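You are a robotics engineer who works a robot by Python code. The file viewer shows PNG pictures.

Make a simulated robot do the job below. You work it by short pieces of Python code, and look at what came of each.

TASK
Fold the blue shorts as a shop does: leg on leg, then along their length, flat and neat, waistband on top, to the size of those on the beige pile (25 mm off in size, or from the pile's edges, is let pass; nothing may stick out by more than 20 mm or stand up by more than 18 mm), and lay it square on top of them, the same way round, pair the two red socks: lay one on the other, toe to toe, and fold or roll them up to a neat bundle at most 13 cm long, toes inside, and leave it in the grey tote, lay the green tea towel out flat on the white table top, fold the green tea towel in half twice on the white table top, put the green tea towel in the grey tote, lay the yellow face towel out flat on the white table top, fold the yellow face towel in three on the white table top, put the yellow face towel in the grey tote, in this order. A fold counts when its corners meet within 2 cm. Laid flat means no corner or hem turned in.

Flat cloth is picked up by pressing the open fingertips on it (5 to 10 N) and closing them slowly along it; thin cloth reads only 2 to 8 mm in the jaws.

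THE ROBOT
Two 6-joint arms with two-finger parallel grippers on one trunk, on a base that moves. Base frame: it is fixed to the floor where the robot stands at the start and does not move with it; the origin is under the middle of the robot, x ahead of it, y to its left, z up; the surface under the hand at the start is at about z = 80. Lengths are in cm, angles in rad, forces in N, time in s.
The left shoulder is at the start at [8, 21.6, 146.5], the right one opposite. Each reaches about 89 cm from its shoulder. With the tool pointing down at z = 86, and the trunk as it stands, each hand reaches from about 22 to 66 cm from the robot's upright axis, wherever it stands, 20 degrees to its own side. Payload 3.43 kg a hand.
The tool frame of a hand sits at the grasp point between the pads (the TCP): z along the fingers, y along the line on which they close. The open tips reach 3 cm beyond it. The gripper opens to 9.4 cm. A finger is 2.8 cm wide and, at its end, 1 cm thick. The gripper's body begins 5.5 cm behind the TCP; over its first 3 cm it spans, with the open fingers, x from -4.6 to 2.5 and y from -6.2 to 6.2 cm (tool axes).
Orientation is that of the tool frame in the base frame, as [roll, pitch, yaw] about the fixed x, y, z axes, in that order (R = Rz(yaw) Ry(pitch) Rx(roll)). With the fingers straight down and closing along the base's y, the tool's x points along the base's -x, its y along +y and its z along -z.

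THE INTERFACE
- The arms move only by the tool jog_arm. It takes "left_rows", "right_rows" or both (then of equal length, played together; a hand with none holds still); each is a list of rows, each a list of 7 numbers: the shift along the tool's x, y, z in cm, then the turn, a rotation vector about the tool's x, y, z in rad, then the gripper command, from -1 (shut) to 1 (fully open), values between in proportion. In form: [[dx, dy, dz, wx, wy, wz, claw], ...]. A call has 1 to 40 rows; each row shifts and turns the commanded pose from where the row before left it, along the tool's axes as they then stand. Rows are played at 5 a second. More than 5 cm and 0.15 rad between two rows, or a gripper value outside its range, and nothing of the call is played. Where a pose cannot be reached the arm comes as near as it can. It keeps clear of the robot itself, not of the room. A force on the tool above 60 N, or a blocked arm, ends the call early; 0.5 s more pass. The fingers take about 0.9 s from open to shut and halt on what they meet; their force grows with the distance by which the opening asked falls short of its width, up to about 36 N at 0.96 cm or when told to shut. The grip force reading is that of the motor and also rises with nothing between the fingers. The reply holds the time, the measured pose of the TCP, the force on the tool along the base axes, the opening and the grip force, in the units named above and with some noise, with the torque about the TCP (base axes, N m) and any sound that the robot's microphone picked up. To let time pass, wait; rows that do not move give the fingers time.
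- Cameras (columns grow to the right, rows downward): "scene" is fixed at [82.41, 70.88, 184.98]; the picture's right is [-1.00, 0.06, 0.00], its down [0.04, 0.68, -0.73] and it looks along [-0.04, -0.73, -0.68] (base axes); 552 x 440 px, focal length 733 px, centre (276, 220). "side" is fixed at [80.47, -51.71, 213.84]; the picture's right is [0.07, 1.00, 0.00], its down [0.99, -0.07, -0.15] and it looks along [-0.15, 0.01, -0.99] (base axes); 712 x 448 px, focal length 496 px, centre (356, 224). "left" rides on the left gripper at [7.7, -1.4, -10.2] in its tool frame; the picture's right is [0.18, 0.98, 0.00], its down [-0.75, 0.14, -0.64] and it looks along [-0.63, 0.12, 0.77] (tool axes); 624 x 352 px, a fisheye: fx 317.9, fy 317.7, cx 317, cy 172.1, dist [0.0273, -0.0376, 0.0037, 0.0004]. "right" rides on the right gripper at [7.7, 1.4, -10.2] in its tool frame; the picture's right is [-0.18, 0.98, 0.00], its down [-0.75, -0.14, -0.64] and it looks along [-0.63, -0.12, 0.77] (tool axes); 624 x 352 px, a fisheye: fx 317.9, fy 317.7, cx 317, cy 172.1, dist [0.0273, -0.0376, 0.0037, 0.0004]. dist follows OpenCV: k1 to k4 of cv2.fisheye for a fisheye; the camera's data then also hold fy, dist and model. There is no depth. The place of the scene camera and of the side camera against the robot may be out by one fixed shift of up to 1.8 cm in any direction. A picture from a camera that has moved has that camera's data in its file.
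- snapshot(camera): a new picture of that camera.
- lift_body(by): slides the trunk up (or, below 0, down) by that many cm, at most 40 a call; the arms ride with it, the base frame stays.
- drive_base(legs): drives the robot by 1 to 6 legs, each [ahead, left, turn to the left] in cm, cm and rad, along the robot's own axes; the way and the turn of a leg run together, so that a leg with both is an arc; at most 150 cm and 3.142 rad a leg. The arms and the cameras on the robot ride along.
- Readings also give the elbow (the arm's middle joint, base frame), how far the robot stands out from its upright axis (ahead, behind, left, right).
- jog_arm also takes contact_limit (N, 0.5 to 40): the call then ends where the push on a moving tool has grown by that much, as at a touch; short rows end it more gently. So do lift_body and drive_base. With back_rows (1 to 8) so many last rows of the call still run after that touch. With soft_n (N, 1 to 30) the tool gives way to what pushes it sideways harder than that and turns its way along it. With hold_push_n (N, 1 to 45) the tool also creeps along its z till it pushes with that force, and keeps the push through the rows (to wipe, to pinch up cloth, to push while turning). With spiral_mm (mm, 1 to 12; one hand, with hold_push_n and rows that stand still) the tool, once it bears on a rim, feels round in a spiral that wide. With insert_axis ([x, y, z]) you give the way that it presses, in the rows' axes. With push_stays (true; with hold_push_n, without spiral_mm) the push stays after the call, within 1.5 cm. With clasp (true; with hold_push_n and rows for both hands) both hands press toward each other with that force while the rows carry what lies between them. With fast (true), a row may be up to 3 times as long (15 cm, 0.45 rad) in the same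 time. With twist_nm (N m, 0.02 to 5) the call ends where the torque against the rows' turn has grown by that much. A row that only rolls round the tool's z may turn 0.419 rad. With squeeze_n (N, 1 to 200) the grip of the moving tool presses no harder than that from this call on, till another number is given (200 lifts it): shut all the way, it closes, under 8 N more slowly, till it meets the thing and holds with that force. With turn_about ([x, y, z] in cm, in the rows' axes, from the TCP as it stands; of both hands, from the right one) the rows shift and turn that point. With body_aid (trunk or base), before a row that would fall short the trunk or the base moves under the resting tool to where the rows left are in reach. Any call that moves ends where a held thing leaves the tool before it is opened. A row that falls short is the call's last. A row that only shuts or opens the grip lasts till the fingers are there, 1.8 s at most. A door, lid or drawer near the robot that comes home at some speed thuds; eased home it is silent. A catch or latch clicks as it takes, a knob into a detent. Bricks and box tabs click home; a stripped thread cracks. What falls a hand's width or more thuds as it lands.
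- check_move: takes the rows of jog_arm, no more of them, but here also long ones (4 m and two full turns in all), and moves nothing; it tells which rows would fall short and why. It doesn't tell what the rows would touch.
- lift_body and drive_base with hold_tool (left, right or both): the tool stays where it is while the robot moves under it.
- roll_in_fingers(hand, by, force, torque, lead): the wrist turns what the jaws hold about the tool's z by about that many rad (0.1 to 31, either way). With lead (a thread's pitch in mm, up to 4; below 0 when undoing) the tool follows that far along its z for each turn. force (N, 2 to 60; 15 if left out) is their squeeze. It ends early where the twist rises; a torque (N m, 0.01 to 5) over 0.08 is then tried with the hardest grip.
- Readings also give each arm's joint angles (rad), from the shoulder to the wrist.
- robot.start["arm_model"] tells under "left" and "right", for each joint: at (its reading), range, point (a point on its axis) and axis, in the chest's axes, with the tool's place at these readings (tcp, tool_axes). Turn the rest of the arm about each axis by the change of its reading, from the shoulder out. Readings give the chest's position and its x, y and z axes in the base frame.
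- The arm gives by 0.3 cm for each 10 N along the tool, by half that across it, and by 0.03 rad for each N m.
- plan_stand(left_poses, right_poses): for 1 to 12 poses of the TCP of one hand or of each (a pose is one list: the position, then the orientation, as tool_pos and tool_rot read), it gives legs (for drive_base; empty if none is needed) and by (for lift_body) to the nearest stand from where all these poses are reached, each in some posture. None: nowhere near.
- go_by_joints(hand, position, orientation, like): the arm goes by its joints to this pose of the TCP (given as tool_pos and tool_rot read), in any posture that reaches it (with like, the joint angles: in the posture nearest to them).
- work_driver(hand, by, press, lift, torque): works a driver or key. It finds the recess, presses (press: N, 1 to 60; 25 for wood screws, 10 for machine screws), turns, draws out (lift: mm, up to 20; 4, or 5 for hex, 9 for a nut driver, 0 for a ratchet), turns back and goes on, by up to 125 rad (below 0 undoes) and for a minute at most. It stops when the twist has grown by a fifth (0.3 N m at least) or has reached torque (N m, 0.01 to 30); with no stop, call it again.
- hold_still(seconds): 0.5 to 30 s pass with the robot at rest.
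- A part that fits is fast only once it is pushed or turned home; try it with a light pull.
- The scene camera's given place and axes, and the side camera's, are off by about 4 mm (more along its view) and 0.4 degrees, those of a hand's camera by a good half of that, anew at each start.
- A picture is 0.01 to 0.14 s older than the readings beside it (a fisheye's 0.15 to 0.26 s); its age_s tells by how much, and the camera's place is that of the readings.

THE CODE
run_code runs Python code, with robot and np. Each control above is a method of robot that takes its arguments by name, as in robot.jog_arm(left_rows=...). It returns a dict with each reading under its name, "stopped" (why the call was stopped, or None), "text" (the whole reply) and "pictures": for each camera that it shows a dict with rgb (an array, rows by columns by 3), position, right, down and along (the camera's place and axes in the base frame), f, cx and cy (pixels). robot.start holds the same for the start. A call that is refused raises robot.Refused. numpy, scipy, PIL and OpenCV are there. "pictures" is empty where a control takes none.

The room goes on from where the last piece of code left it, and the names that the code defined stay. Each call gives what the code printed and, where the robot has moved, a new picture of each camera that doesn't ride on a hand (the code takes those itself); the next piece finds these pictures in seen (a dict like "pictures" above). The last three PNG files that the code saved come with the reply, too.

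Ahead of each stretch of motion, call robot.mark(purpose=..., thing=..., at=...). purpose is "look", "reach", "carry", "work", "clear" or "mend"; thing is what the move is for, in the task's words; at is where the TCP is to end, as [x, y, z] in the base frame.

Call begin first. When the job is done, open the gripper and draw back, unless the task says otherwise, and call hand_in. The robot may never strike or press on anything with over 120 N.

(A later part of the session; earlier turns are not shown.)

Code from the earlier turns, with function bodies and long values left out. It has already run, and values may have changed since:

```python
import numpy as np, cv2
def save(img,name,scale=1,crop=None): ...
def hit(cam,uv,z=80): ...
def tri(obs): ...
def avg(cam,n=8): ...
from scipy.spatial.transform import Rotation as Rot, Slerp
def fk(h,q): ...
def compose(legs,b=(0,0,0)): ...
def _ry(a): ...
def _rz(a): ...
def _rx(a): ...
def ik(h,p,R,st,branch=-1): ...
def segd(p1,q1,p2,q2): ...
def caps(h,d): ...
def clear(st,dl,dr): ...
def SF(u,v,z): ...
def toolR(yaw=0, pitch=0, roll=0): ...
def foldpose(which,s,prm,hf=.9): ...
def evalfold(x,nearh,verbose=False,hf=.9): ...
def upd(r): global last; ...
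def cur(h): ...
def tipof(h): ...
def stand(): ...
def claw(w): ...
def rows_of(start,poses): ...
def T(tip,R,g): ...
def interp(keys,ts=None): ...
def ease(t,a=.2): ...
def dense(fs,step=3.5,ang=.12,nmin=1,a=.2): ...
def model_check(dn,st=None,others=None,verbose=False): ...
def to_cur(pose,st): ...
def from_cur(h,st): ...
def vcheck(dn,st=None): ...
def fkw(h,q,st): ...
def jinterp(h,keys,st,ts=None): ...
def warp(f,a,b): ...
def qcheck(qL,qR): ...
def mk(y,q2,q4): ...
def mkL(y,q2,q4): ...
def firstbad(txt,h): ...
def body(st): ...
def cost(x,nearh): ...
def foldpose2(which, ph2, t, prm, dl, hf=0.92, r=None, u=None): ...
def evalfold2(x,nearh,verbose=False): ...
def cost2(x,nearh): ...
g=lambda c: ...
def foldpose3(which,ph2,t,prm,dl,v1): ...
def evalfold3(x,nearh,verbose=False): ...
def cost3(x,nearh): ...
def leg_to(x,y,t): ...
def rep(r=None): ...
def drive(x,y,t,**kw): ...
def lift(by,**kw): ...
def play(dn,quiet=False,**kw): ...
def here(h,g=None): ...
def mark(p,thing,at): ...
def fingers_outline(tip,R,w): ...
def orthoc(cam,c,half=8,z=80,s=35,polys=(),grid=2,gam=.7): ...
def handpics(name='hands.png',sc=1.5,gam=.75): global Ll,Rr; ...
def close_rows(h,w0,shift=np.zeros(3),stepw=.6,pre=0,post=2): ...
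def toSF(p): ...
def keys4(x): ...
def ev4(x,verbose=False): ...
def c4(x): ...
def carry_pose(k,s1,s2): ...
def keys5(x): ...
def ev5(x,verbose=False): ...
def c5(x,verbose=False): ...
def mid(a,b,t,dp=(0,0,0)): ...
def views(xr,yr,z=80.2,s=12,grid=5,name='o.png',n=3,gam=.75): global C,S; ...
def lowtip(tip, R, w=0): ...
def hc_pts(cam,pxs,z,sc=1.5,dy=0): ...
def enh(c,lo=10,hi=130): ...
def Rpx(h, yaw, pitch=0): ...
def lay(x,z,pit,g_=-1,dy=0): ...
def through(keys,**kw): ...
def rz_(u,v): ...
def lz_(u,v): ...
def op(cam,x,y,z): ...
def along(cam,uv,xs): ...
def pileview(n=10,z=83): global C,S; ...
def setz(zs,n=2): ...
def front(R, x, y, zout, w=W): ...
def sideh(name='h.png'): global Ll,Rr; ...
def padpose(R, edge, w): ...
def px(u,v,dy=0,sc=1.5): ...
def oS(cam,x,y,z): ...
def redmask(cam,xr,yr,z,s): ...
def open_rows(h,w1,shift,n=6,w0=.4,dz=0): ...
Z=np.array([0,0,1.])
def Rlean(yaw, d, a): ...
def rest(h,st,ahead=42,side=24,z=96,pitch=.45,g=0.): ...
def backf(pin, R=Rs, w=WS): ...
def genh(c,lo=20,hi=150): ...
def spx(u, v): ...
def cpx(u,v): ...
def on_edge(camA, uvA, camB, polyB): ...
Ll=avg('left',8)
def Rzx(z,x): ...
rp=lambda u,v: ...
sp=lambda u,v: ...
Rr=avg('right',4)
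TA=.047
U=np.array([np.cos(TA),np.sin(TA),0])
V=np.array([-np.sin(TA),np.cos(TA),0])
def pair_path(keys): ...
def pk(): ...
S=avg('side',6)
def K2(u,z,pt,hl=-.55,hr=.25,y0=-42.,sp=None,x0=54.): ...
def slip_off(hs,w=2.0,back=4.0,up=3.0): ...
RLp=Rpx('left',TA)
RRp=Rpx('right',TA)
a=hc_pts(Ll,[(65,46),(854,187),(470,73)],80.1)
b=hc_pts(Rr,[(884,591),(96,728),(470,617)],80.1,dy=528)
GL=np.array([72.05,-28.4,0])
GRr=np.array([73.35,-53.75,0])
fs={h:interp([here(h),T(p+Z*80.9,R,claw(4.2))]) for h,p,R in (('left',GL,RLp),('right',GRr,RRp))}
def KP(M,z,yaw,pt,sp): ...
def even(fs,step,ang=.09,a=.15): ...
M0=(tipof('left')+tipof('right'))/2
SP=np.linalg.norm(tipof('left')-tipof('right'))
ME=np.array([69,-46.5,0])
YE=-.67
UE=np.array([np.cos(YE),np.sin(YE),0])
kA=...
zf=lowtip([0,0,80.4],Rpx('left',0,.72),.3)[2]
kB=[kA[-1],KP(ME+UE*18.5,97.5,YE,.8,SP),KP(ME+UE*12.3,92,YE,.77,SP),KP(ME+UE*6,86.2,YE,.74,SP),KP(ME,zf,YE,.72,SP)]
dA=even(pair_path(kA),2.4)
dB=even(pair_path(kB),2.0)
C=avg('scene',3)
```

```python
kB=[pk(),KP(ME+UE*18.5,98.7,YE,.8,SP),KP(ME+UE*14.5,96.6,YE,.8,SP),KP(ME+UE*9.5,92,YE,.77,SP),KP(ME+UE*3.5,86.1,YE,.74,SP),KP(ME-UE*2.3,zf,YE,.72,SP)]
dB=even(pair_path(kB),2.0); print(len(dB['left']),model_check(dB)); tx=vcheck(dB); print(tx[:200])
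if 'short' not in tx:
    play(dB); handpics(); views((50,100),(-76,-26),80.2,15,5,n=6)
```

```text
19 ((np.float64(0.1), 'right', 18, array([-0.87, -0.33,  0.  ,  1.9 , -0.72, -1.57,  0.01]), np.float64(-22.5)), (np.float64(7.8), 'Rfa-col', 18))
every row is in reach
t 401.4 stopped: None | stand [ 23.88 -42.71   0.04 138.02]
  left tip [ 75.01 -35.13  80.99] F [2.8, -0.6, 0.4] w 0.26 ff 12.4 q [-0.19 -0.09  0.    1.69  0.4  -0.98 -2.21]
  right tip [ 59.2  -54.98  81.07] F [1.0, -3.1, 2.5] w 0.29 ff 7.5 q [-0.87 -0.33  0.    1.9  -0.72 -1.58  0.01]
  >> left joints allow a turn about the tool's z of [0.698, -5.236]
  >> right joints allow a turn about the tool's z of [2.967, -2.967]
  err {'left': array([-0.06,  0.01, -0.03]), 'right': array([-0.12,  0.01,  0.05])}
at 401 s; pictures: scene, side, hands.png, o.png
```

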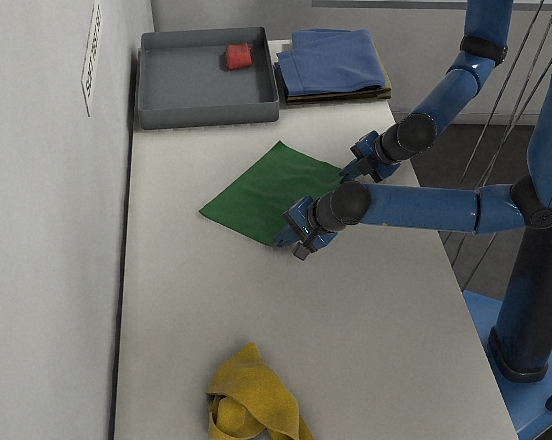

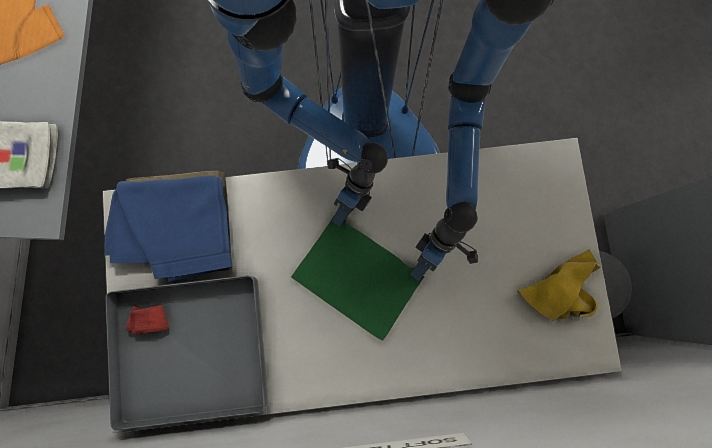

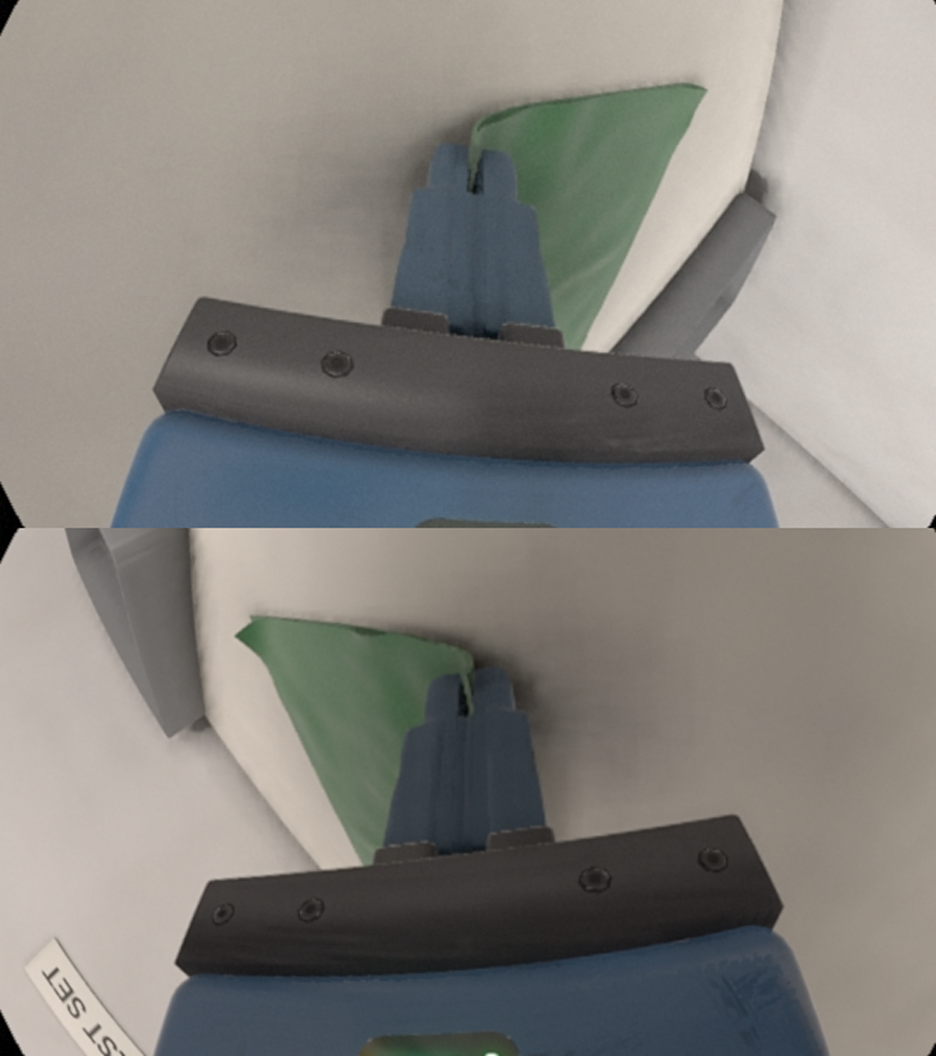

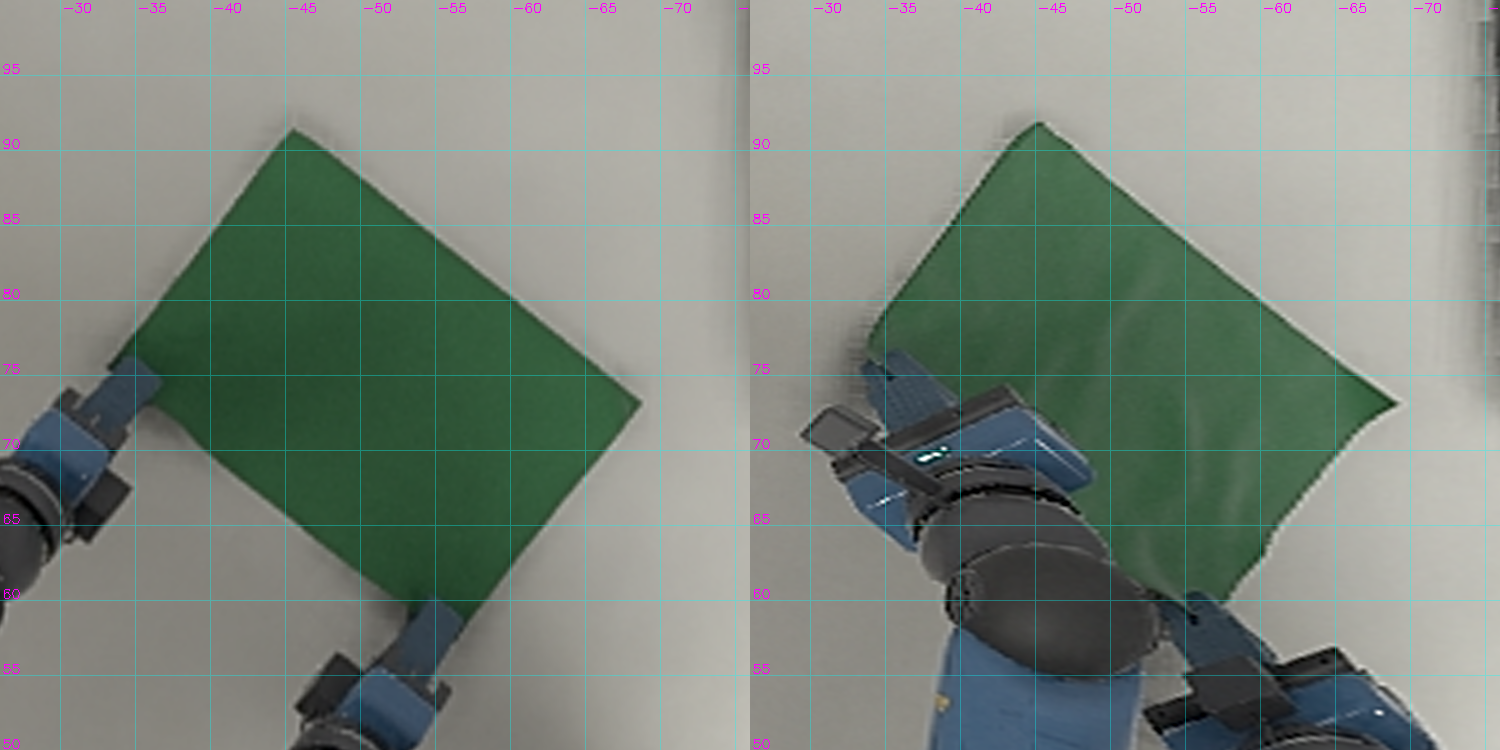

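```python
dn=slip_off(('left','right'),back=2.4,up=3.6)
for h in dn:   # the hands straighten up a little as they draw off
    for i,s in ((2,.02),(3,.06),(4,.13),(5,.2)):
        p,R,g_=dn[h][i]; dn[h][i]=T(p+3*R[:,2],Rpx(h,YE,.72-s),g_)
print(model_check(dn),vcheck(dn)[:200]); mark('clear','green tea towel',dn['right'][-1][0]); play(dn)
handpics(); views((50,100),(-76,-26),80.2,15,5,n=6)
```

```text
((np.float64(0.11), 'right', 0, array([-0.86, -0.33,  0.  ,  1.91, -0.72, -1.58, -0.  ]), np.float64(-22.8)), (np.float64(7.9), 'Rfa-col', 0)) every row is in reach
t 403.2 stopped: None | stand [ 23.88 -42.7    0.04 138.02]
  left tip [ 73.66 -34.    85.22] F [1.4, 0.6, -0.7] w 1.96 ff 0.0 q [-0.21 -0.04  0.    1.85  0.25 -1.35 -2.07]
  right tip [ 57.87 -53.88  85.24] F [-0.6, -1.3, 1.3] w 1.98 ff 0.1 q [-0.78 -0.33  0.    2.12 -0.52 -1.71 -0.18]
  >> left joints allow a turn about the tool's z of [0.873, -5.061]
  >> right joints allow a turn about the tool's z of [3.142, -2.793]
  err {'left': array([0.02, 0.07, 0.03]), 'right': array([ 0.  ,  0.01, -0.01])}
at 403 s; pictures: scene, side, hands.png, o.png
```

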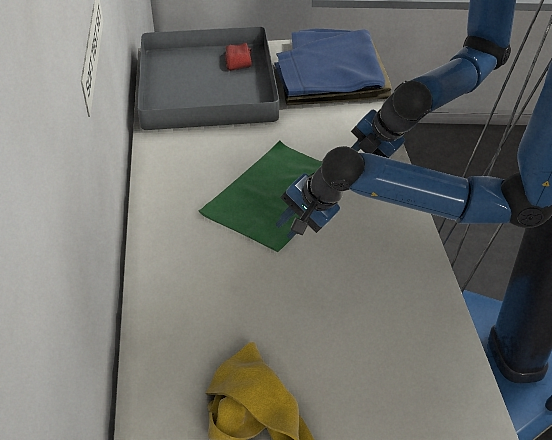

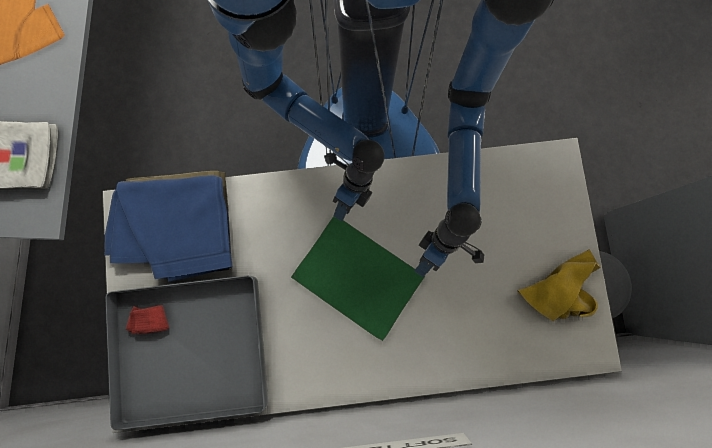

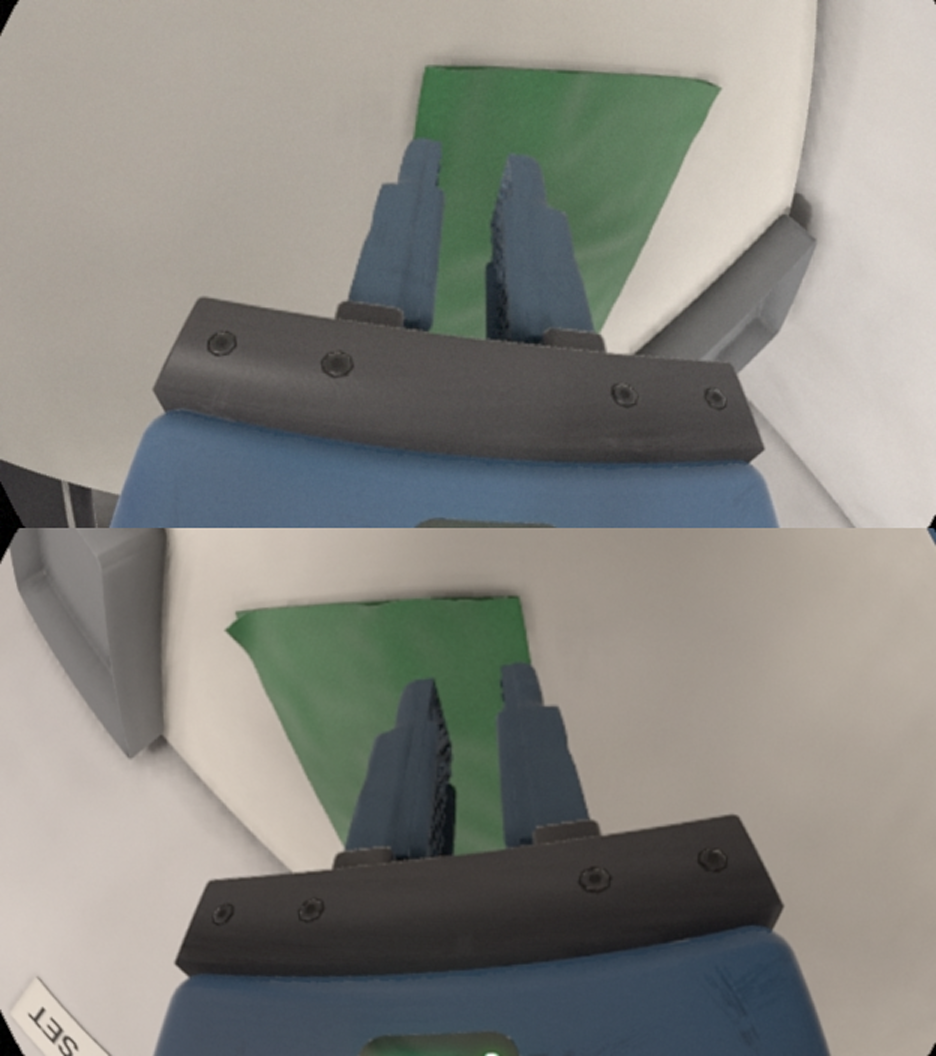

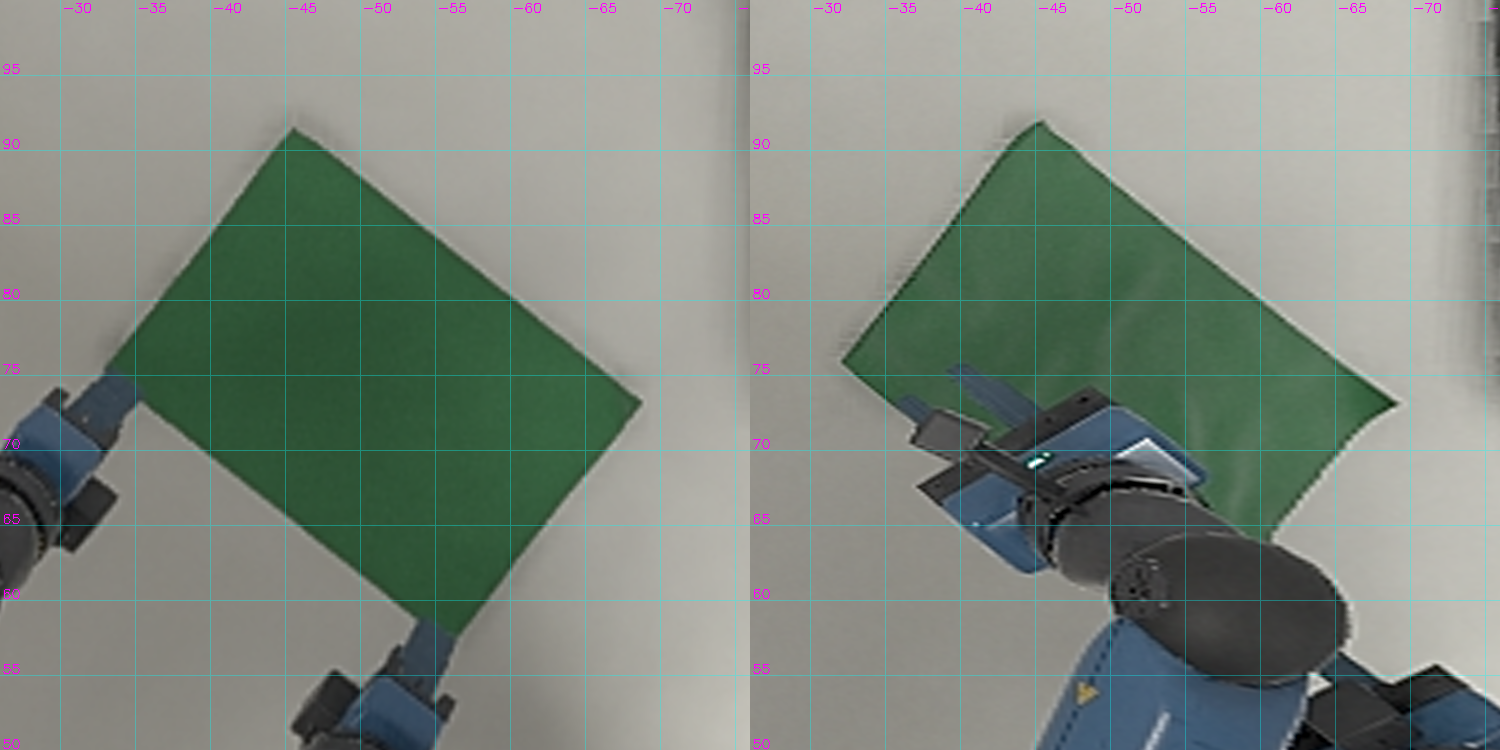

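```python
Y2=.905; U2=np.array([np.cos(Y2),np.sin(Y2),0]); V2=np.array([-U2[1],U2[0],0])
GL=np.array([66.25,-44.55,0])-V2*1.9; GRr=np.array([82.35,-57.2,0])+V2*2.2; RL2=Rpx('left',Y2); RR2=Rpx('right',Y2)
fs={h:interp([here(h),mid(here(h),T(p+Z*85,R,claw(4.6)),.5,(0,0,1.0)),T(p+Z*85,R,claw(4.6))]) for h,p,R in (('left',GL,RL2),('right',GRr,RR2))}
dn=dense(fs,3,.13); print(len(dn['left']),model_check(dn)); tx=vcheck(dn); print(tx[:300])
if 'short' not in tx:
    mark('reach','green tea towel',GRr+Z*83.2); play(dn); handpics()
```

```text
16 ((np.float64(0.18), 'left', 15, array([-0.64,  0.26,  0.  ,  1.57, -0.  , -1.83, -0.07]), np.float64(-15.0)), (np.float64(3.1), 'Lwr-Rfa', 15))
every row is in reach
t 406.8 stopped: None | stand [ 23.89 -42.72   0.04 138.02]
  left tip [ 67.79 -45.8   84.95] F [1.0, 1.7, 0.8] w 4.47 ff 0.0 q [-0.64  0.26  0.    1.57 -0.   -1.83 -0.08]
  right tip [ 80.64 -55.88  85.12] F [-0.5, -0.7, 1.0] w 4.49 ff 0.0 q [-0.13  0.37  0.    1.41  0.   -1.78 -2.31]
  >> left joints allow a turn about the tool's z of [2.793, -2.967]
  >> right joints allow a turn about the tool's z of [5.236, -0.698]
  err {'left': array([ 0.04, -0.08, -0.05]), 'right': array([ 0.01, -0.04,  0.12])}
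at 407 s; pictures: scene, side, hands.png
```

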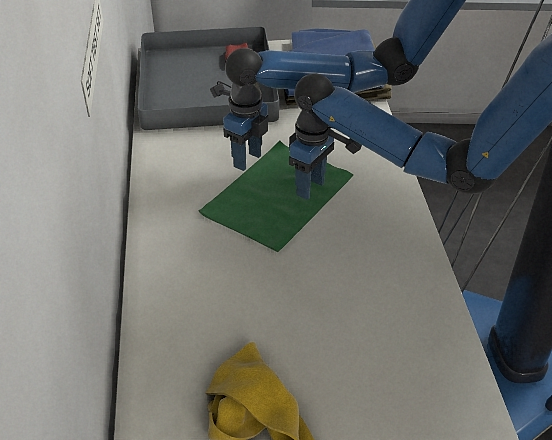

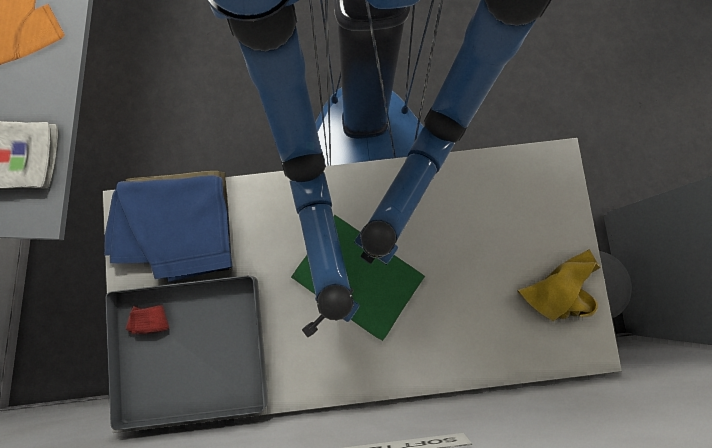

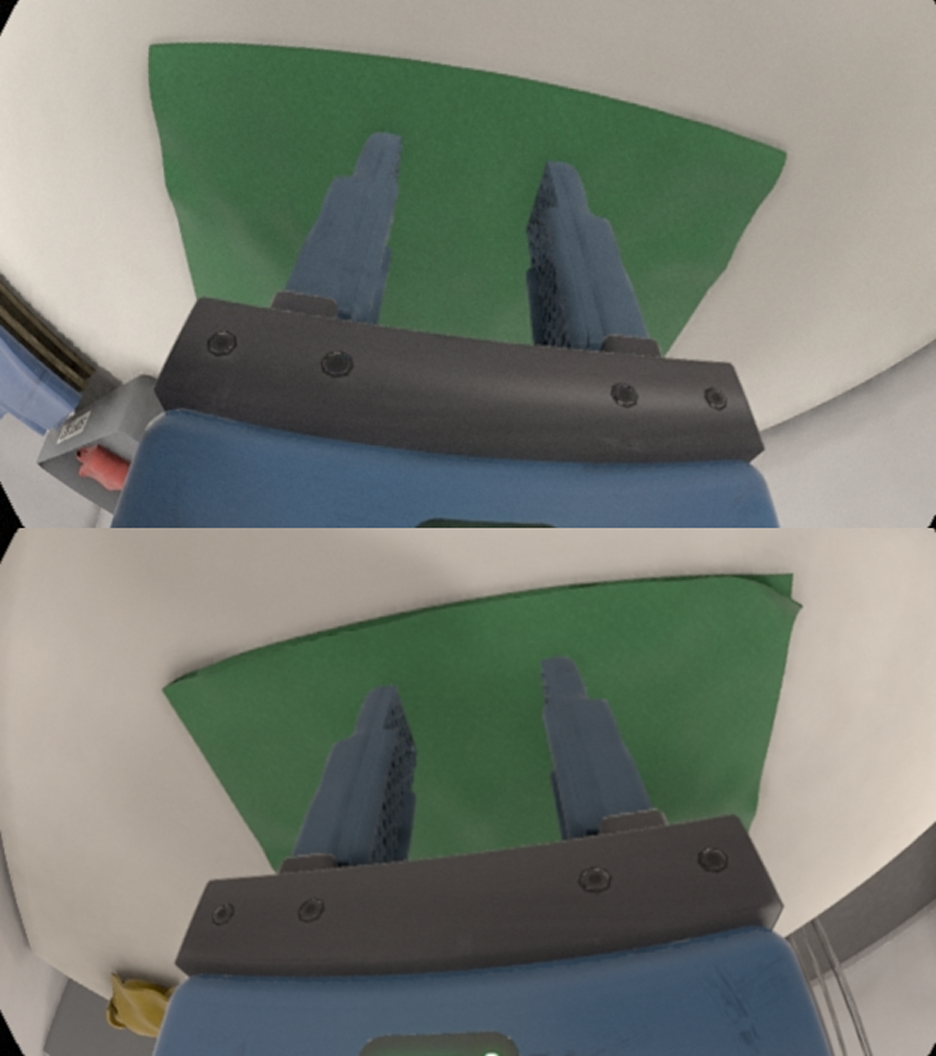

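```python
a=hc_pts(Ll,[(150,45),(786,153),(470,68)],80.3); b=hc_pts(Rr,[(163,689),(793,574),(470,600)],80.2,dy=528); print(a,b)
mL=(a[0]+a[1])/2; mR=(b[0]+b[1])/2; print(mL,mR)
mL=.6*mL+.4*np.array([66.25,-44.55,0]); mR=.6*mR+.4*np.array([82.35,-57.2,0]); mL[2]=mR[2]=0
GL=mL-V2*1.9; GRr=mR+V2*2.1; print(GL,GRr)
fs={h:interp([here(h),T(p+Z*81.0,R,claw(4.6))]) for h,p,R in (('left',GL,RL2),('right',GRr,RR2))}
play(dense(fs,1.6),quiet=True); mark('work','green tea towel',GRr+Z*83.1)
r=play({h:close_rows(h,4.6,np.zeros(3),.5,pre=6) for h in fs},hold_push_n=8); handpics()
```

```text
[array([ 57.05, -55.8 ,  80.3 ]), array([ 75.31, -32.94,  80.3 ]), array([ 65.63, -44.87,  80.3 ])] [array([ 91.45, -44.93,  80.2 ]), array([ 73.38, -68.29,  80.2 ]), array([ 82.18, -57.3 ,  80.2 ])]
[ 66.18 -44.37  80.3 ] [ 82.415 -56.61   80.2  ]
[ 67.70220779 -45.6156026    0.        ] [ 80.73750717 -55.54886028   0.        ]
t 414.9 stopped: None | stand [ 23.69 -42.7    0.04 138.02]
  left tip [ 67.71 -45.62  80.18] F [1.3, -1.3, 7.5] w 0.22 ff 35.8 q [-0.63  0.24  0.    1.44  0.   -1.68 -0.07]
  right tip [ 80.75 -55.51  80.29] F [-3.1, -0.3, 8.3] w 0.4 ff 35.8 q [-0.13  0.38  0.    1.25 -0.   -1.62 -2.3 ]
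  >> left_mean force [0.44, -0.63, 6.98]
  >> right_mean force [-1.0, -0.69, 7.09]
  >> left joints allow a turn about the tool's z of [2.793, -2.967]
  >> right joints allow a turn about the tool's z of [5.236, -0.698]
  err {'left': array([ 0.03, -0.04, -0.85]), 'right': array([ 0.05,  0.06, -0.7 ])}
at 415 s; pictures: scene, side, hands.png
```

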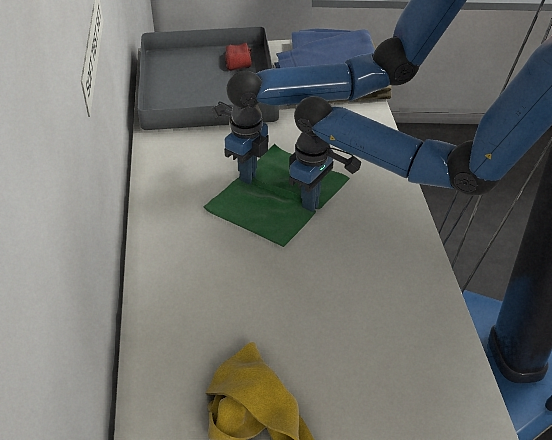

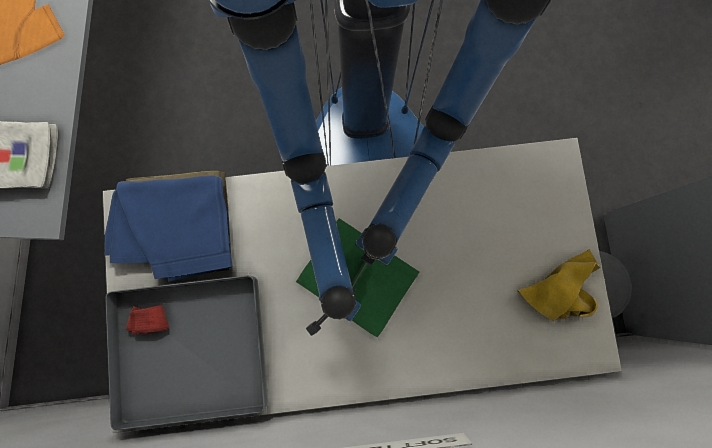

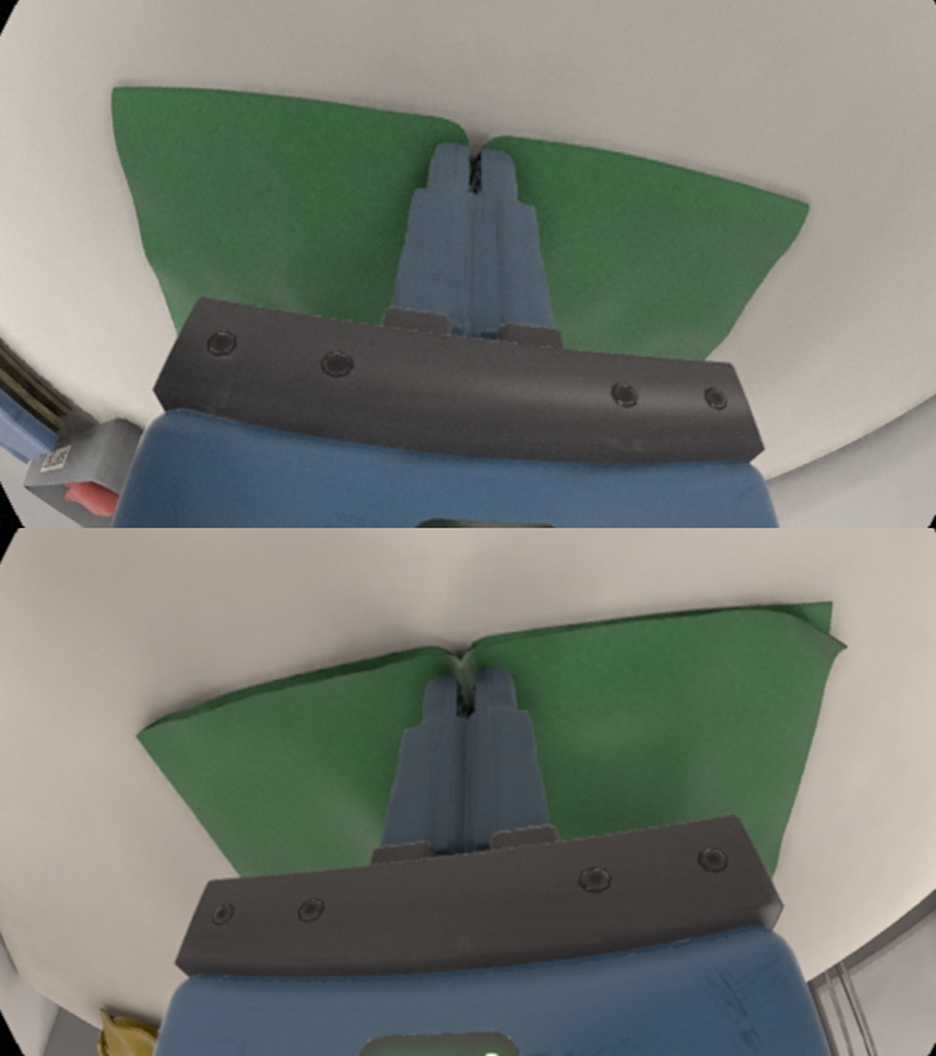

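```python
M0=(tipof('left')+tipof('right'))/2; SP=np.linalg.norm(tipof('left')-tipof('right'))+.15; print(SP)
ME=np.array([66,-46,0]); YE=TA; UE=U
kA=[pk(),KP(M0,84,Y2,.05,SP),KP(M0,89.5,Y2,.3,SP),KP(M0+[.5,.3,0],95.3,Y2-.08,.55,SP),KP((M0+ME+UE*19)/2,96.2,.45,.72,SP),KP(ME+UE*19,95,YE,.75,SP)]
dA=even(pair_path(kA),2.2); print(len(dA['left']),model_check(dA)); tx=vcheck(dA); print(tx[:300])
if 'short' not in tx:
    mark('work','green tea towel',ME+Z*83-V*SP/2); play(dA); handpics(); C=avg('scene',3); save(g(C),'c.png',5,(150,80,370,260))
```

```text
16.513024866839032
20 ((np.float64(-0.0), 'left', 8, array([-0.88,  0.3 ,  0.  ,  1.74, -0.6 , -2.01, -0.17]), np.float64(-18.6)), (np.float64(2.4), 'Lwr-Rfa', 5))
every row is in reach
t 419.3 stopped: None | stand [ 23.89 -42.71   0.04 138.02]
  left tip [ 84.64 -36.93  94.55] F [-1.3, 0.1, 1.7] w 0.22 ff 35.9 q [-0.46  0.19  0.    1.77 -0.33 -1.29 -1.12]
  right tip [ 85.41 -53.4   94.56] F [0.5, -0.2, 1.5] w 0.33 ff 35.8 q [-0.22  0.11  0.    1.88 -0.15 -1.26 -1.37]
  >> left joints allow a turn about the tool's z of [1.745, -4.014]
  >> right joints allow a turn about the tool's z of [4.363, -1.571]
  err {'left': array([ 0.06, -0.07, -0.44]), 'right': array([ 0.07, -0.05, -0.43])}
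at 420 s; pictures: scene, side, hands.png, c.png
```

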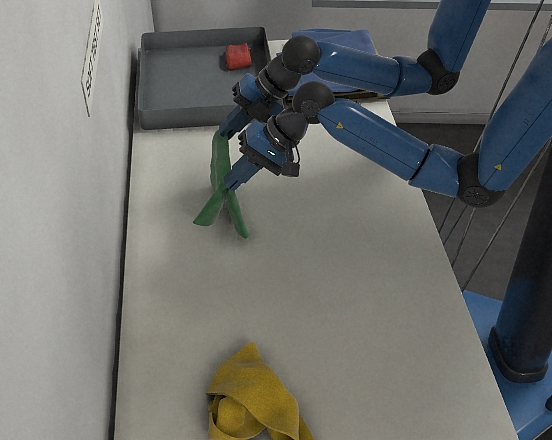

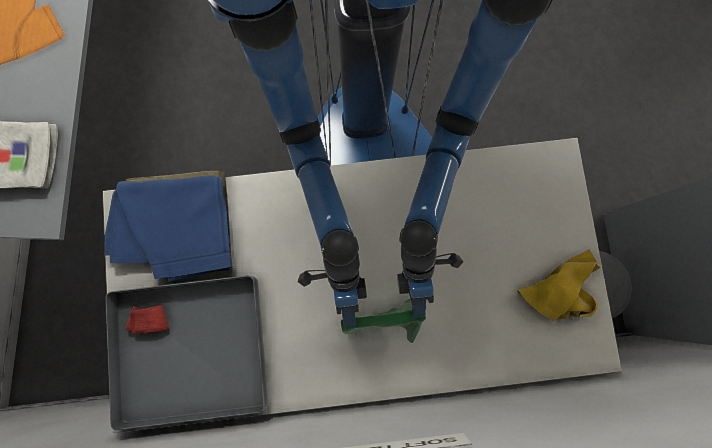

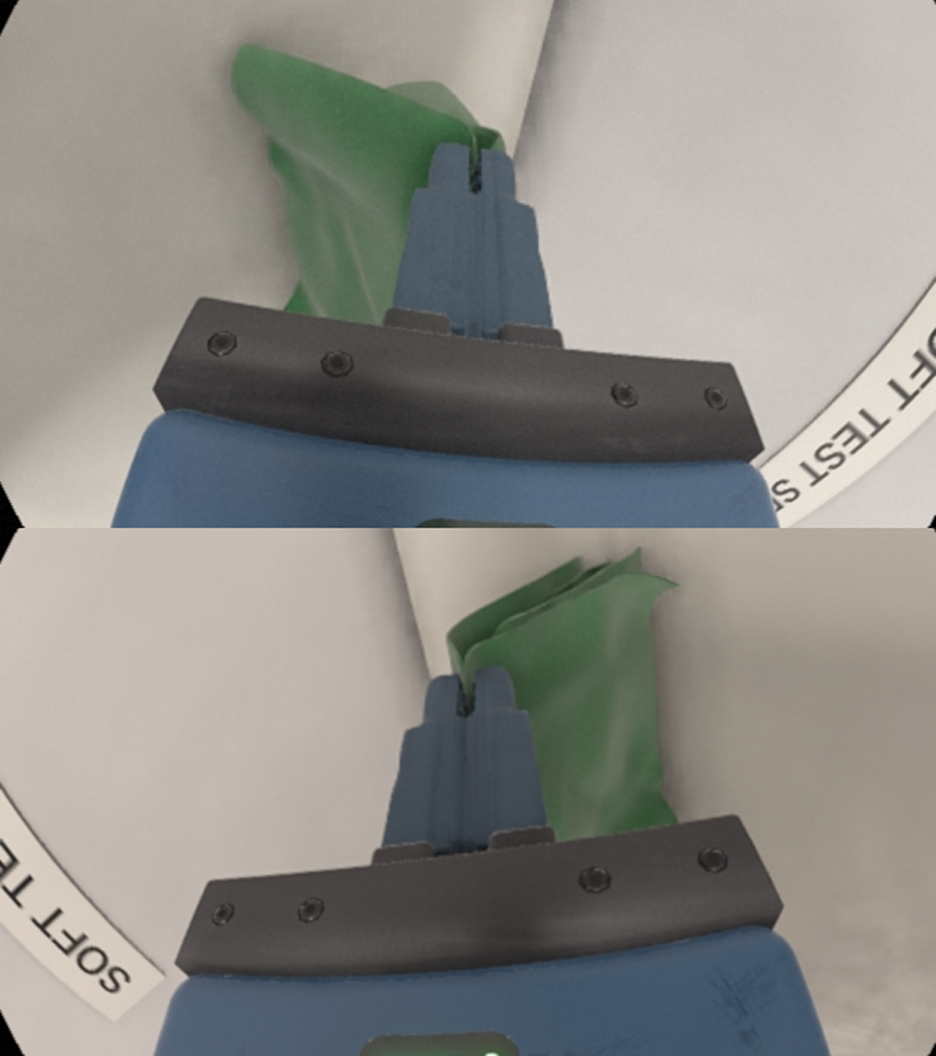

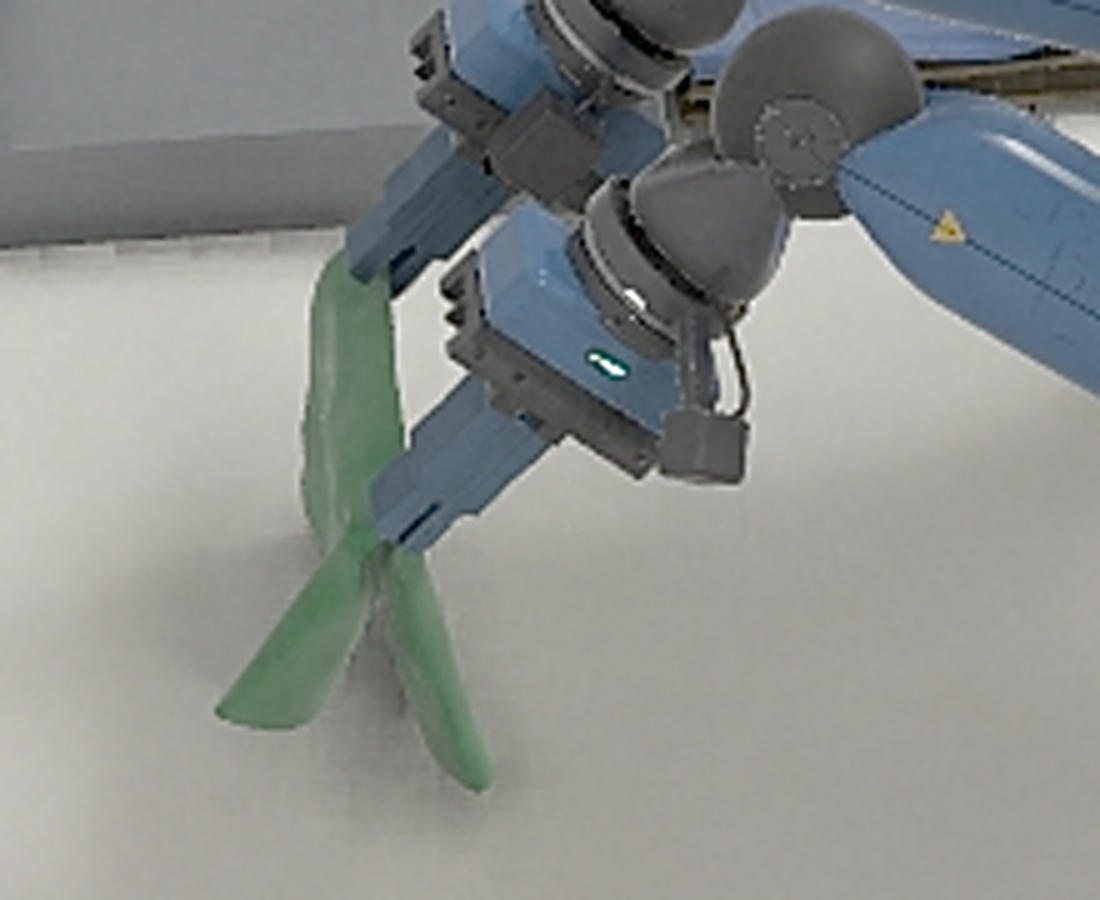

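```python
cp=lambda u,v:(150+(u+.5)/5-.5,80+(v+.5)/5-.5)
print(tri([(C,cp(483,790)),(Ll,px(238,52))]))
S=avg('side',6); save(genh(S,10,150),'s.png',10,(325,290,445,355))
for uv in [(680,584),(640,548),(578,557)]: print([hit(Rr,px(*uv,528),z).round(1) for z in (81,82,83)])
```

```text
(array([ 81.81542929, -36.60932623,  79.98142595]), [np.float64(0.15253102435092003), np.float64(0.15253102435093174)])
[array([ 84. , -53.9,  81. ]), array([ 83.6, -54.2,  82. ]), array([ 83.2, -54.5,  83. ])]
[array([ 86.2, -55.4,  81. ]), array([ 85.7, -55.7,  82. ]), array([ 85.3, -55.9,  83. ])]
[array([ 89.9, -54.4,  81. ]), array([ 89.3, -54.7,  82. ]), array([ 88.7, -55. ,  83. ])]
at 420 s; pictures: s.png
```

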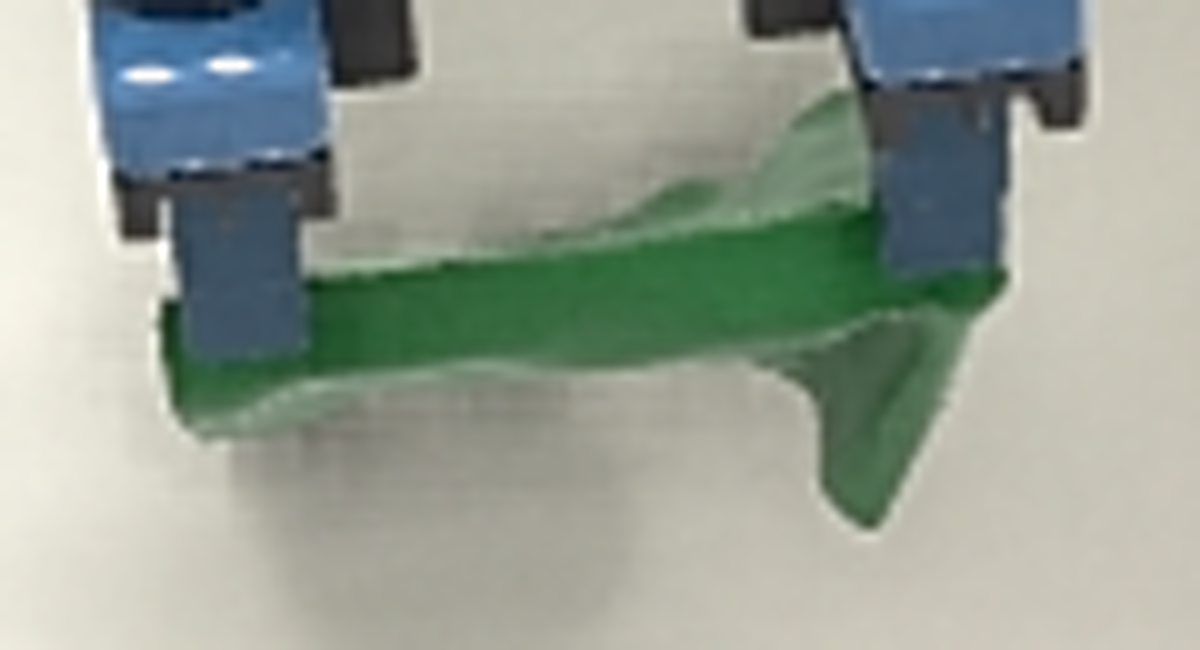

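```python
zf2=lowtip([0,0,80.45],Rpx('left',0,.72),.4)[2]; ME=np.array([62.5,-46.2,0])
kB=[pk(),KP(ME+UE*17.5,94.1,YE,.75,SP),KP(ME+UE*13,92.5,YE,.75,SP),KP(ME+UE*9,89.3,YE,.74,SP),KP(ME+UE*4.5,85.2,YE,.73,SP),KP(ME,zf2,YE,.72,SP)]
dB=even(pair_path(kB),1.8); print(len(dB['left']),model_check(dB)); tx=vcheck(dB); print(tx[:200])
if 'short' not in tx:
    play(dB); handpics(); views((55,85),(-61,-31),80.4,24,2,n=6)
```

```text
18 ((np.float64(0.08), 'left', 17, array([-0.89, -0.32,  0.  ,  1.89, -0.6 , -1.15, -0.54]), np.float64(-22.4)), (np.float64(7.5), 'Lfa-Rwr', 2))
every row is in reach
t 424.5 stopped: None | stand [ 23.84 -42.71   0.04 138.02]
  left tip [ 62.03 -37.88  81.08] F [1.3, 0.2, 2.6] w 0.22 ff 35.8 q [-0.89 -0.33  0.    1.9  -0.61 -1.14 -0.54]
  right tip [ 62.92 -54.31  81.11] F [0.3, -0.4, 2.6] w 0.35 ff 36.3 q [-0.5  -0.51  0.    2.01 -0.42 -0.88 -0.91]
  >> left joints allow a turn about the tool's z of [2.443, -3.491]
  >> right joints allow a turn about the tool's z of [3.84, -2.094]
  err {'left': array([-0.1 ,  0.08, -0.03]), 'right': array([ 0.01,  0.13, -0.01])}
at 424 s; pictures: scene, side, hands.png, o.png
```

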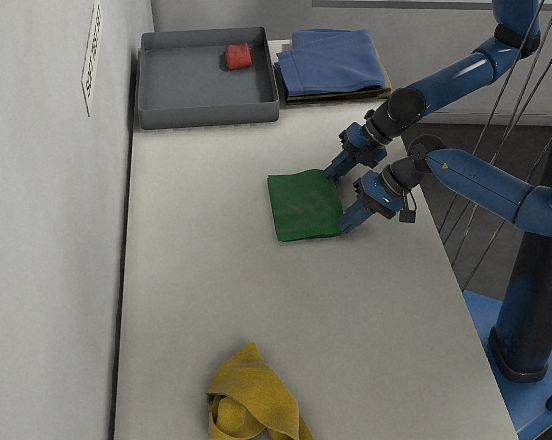

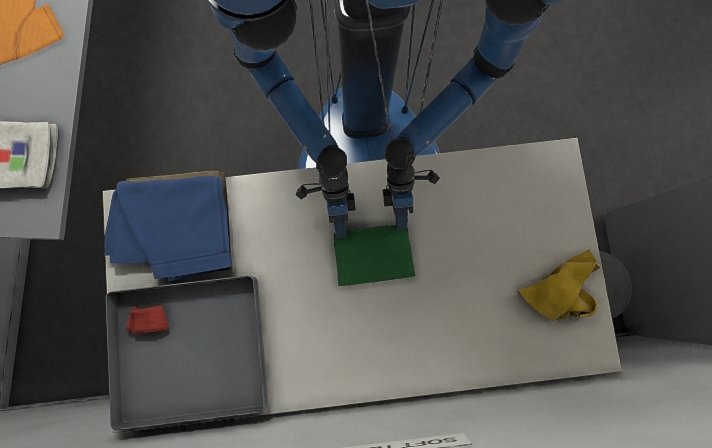

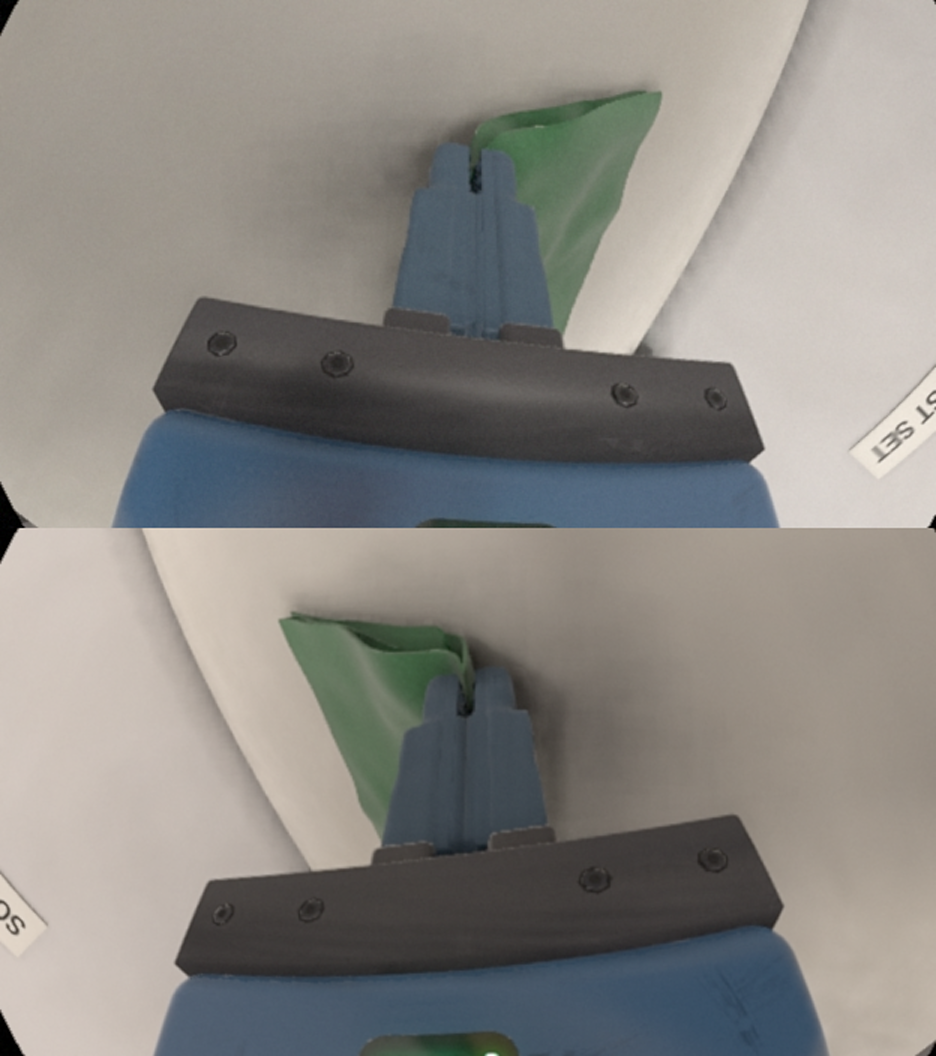

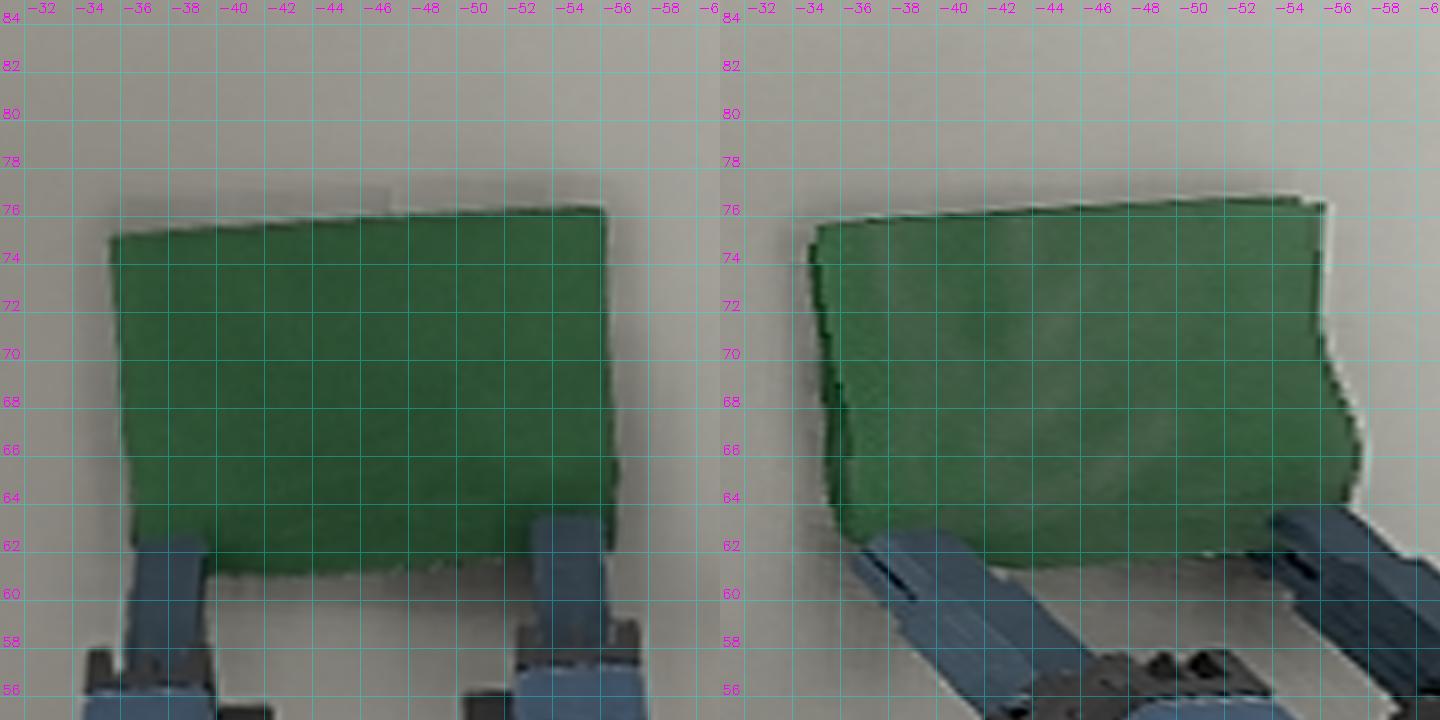

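```python
dn=slip_off(('left','right'),w=2.4,back=2.4,up=3.6)
for h in dn:
    for i,s in ((2,.03),(3,.08),(4,.17),(5,.27)):
        p,R,g_=dn[h][i]; dn[h][i]=T(p+3*R[:,2],Rpx(h,YE,.72-s),g_)
print(model_check(dn),vcheck(dn)[:200]); mark('clear','green tea towel',dn['right'][-1][0]); play(dn)
Ll=avg('left',8); Rr=avg('right',8); views((55,85),(-61,-31),80.4,24,2,n=8)
save(np.vstack([genh(Ll,10,170)[20:130,240:480],genh(Rr,10,170)[20:130,150:390]]),'h.png',6)
```

```text
((np.float64(0.08), 'left', 0, array([-0.89, -0.32,  0.  ,  1.9 , -0.6 , -1.14, -0.55]), np.float64(-22.5)), (np.float64(7.5), 'Lwr-Rfa', 5)) every row is in reach
t 426.7 stopped: None | stand [ 23.89 -42.71   0.04 138.02]
  left tip [ 60.47 -37.87  85.29] F [-0.4, -0.3, 0.5] w 2.42 ff 0.1 q [-0.78 -0.26  0.    2.08 -0.31 -1.51 -0.81]
  right tip [ 61.38 -54.38  85.38] F [-0.7, -0.8, 0.5] w 2.44 ff 0.1 q [-0.42 -0.41  0.    2.2  -0.18 -1.38 -1.16]
  >> left joints allow a turn about the tool's z of [2.094, -3.665]
  >> right joints allow a turn about the tool's z of [4.189, -1.745]
  err {'left': array([ 0.03,  0.08, -0.11]), 'right': array([ 0.05,  0.03, -0.06])}
at 427 s; pictures: scene, side, o.png, h.png
```

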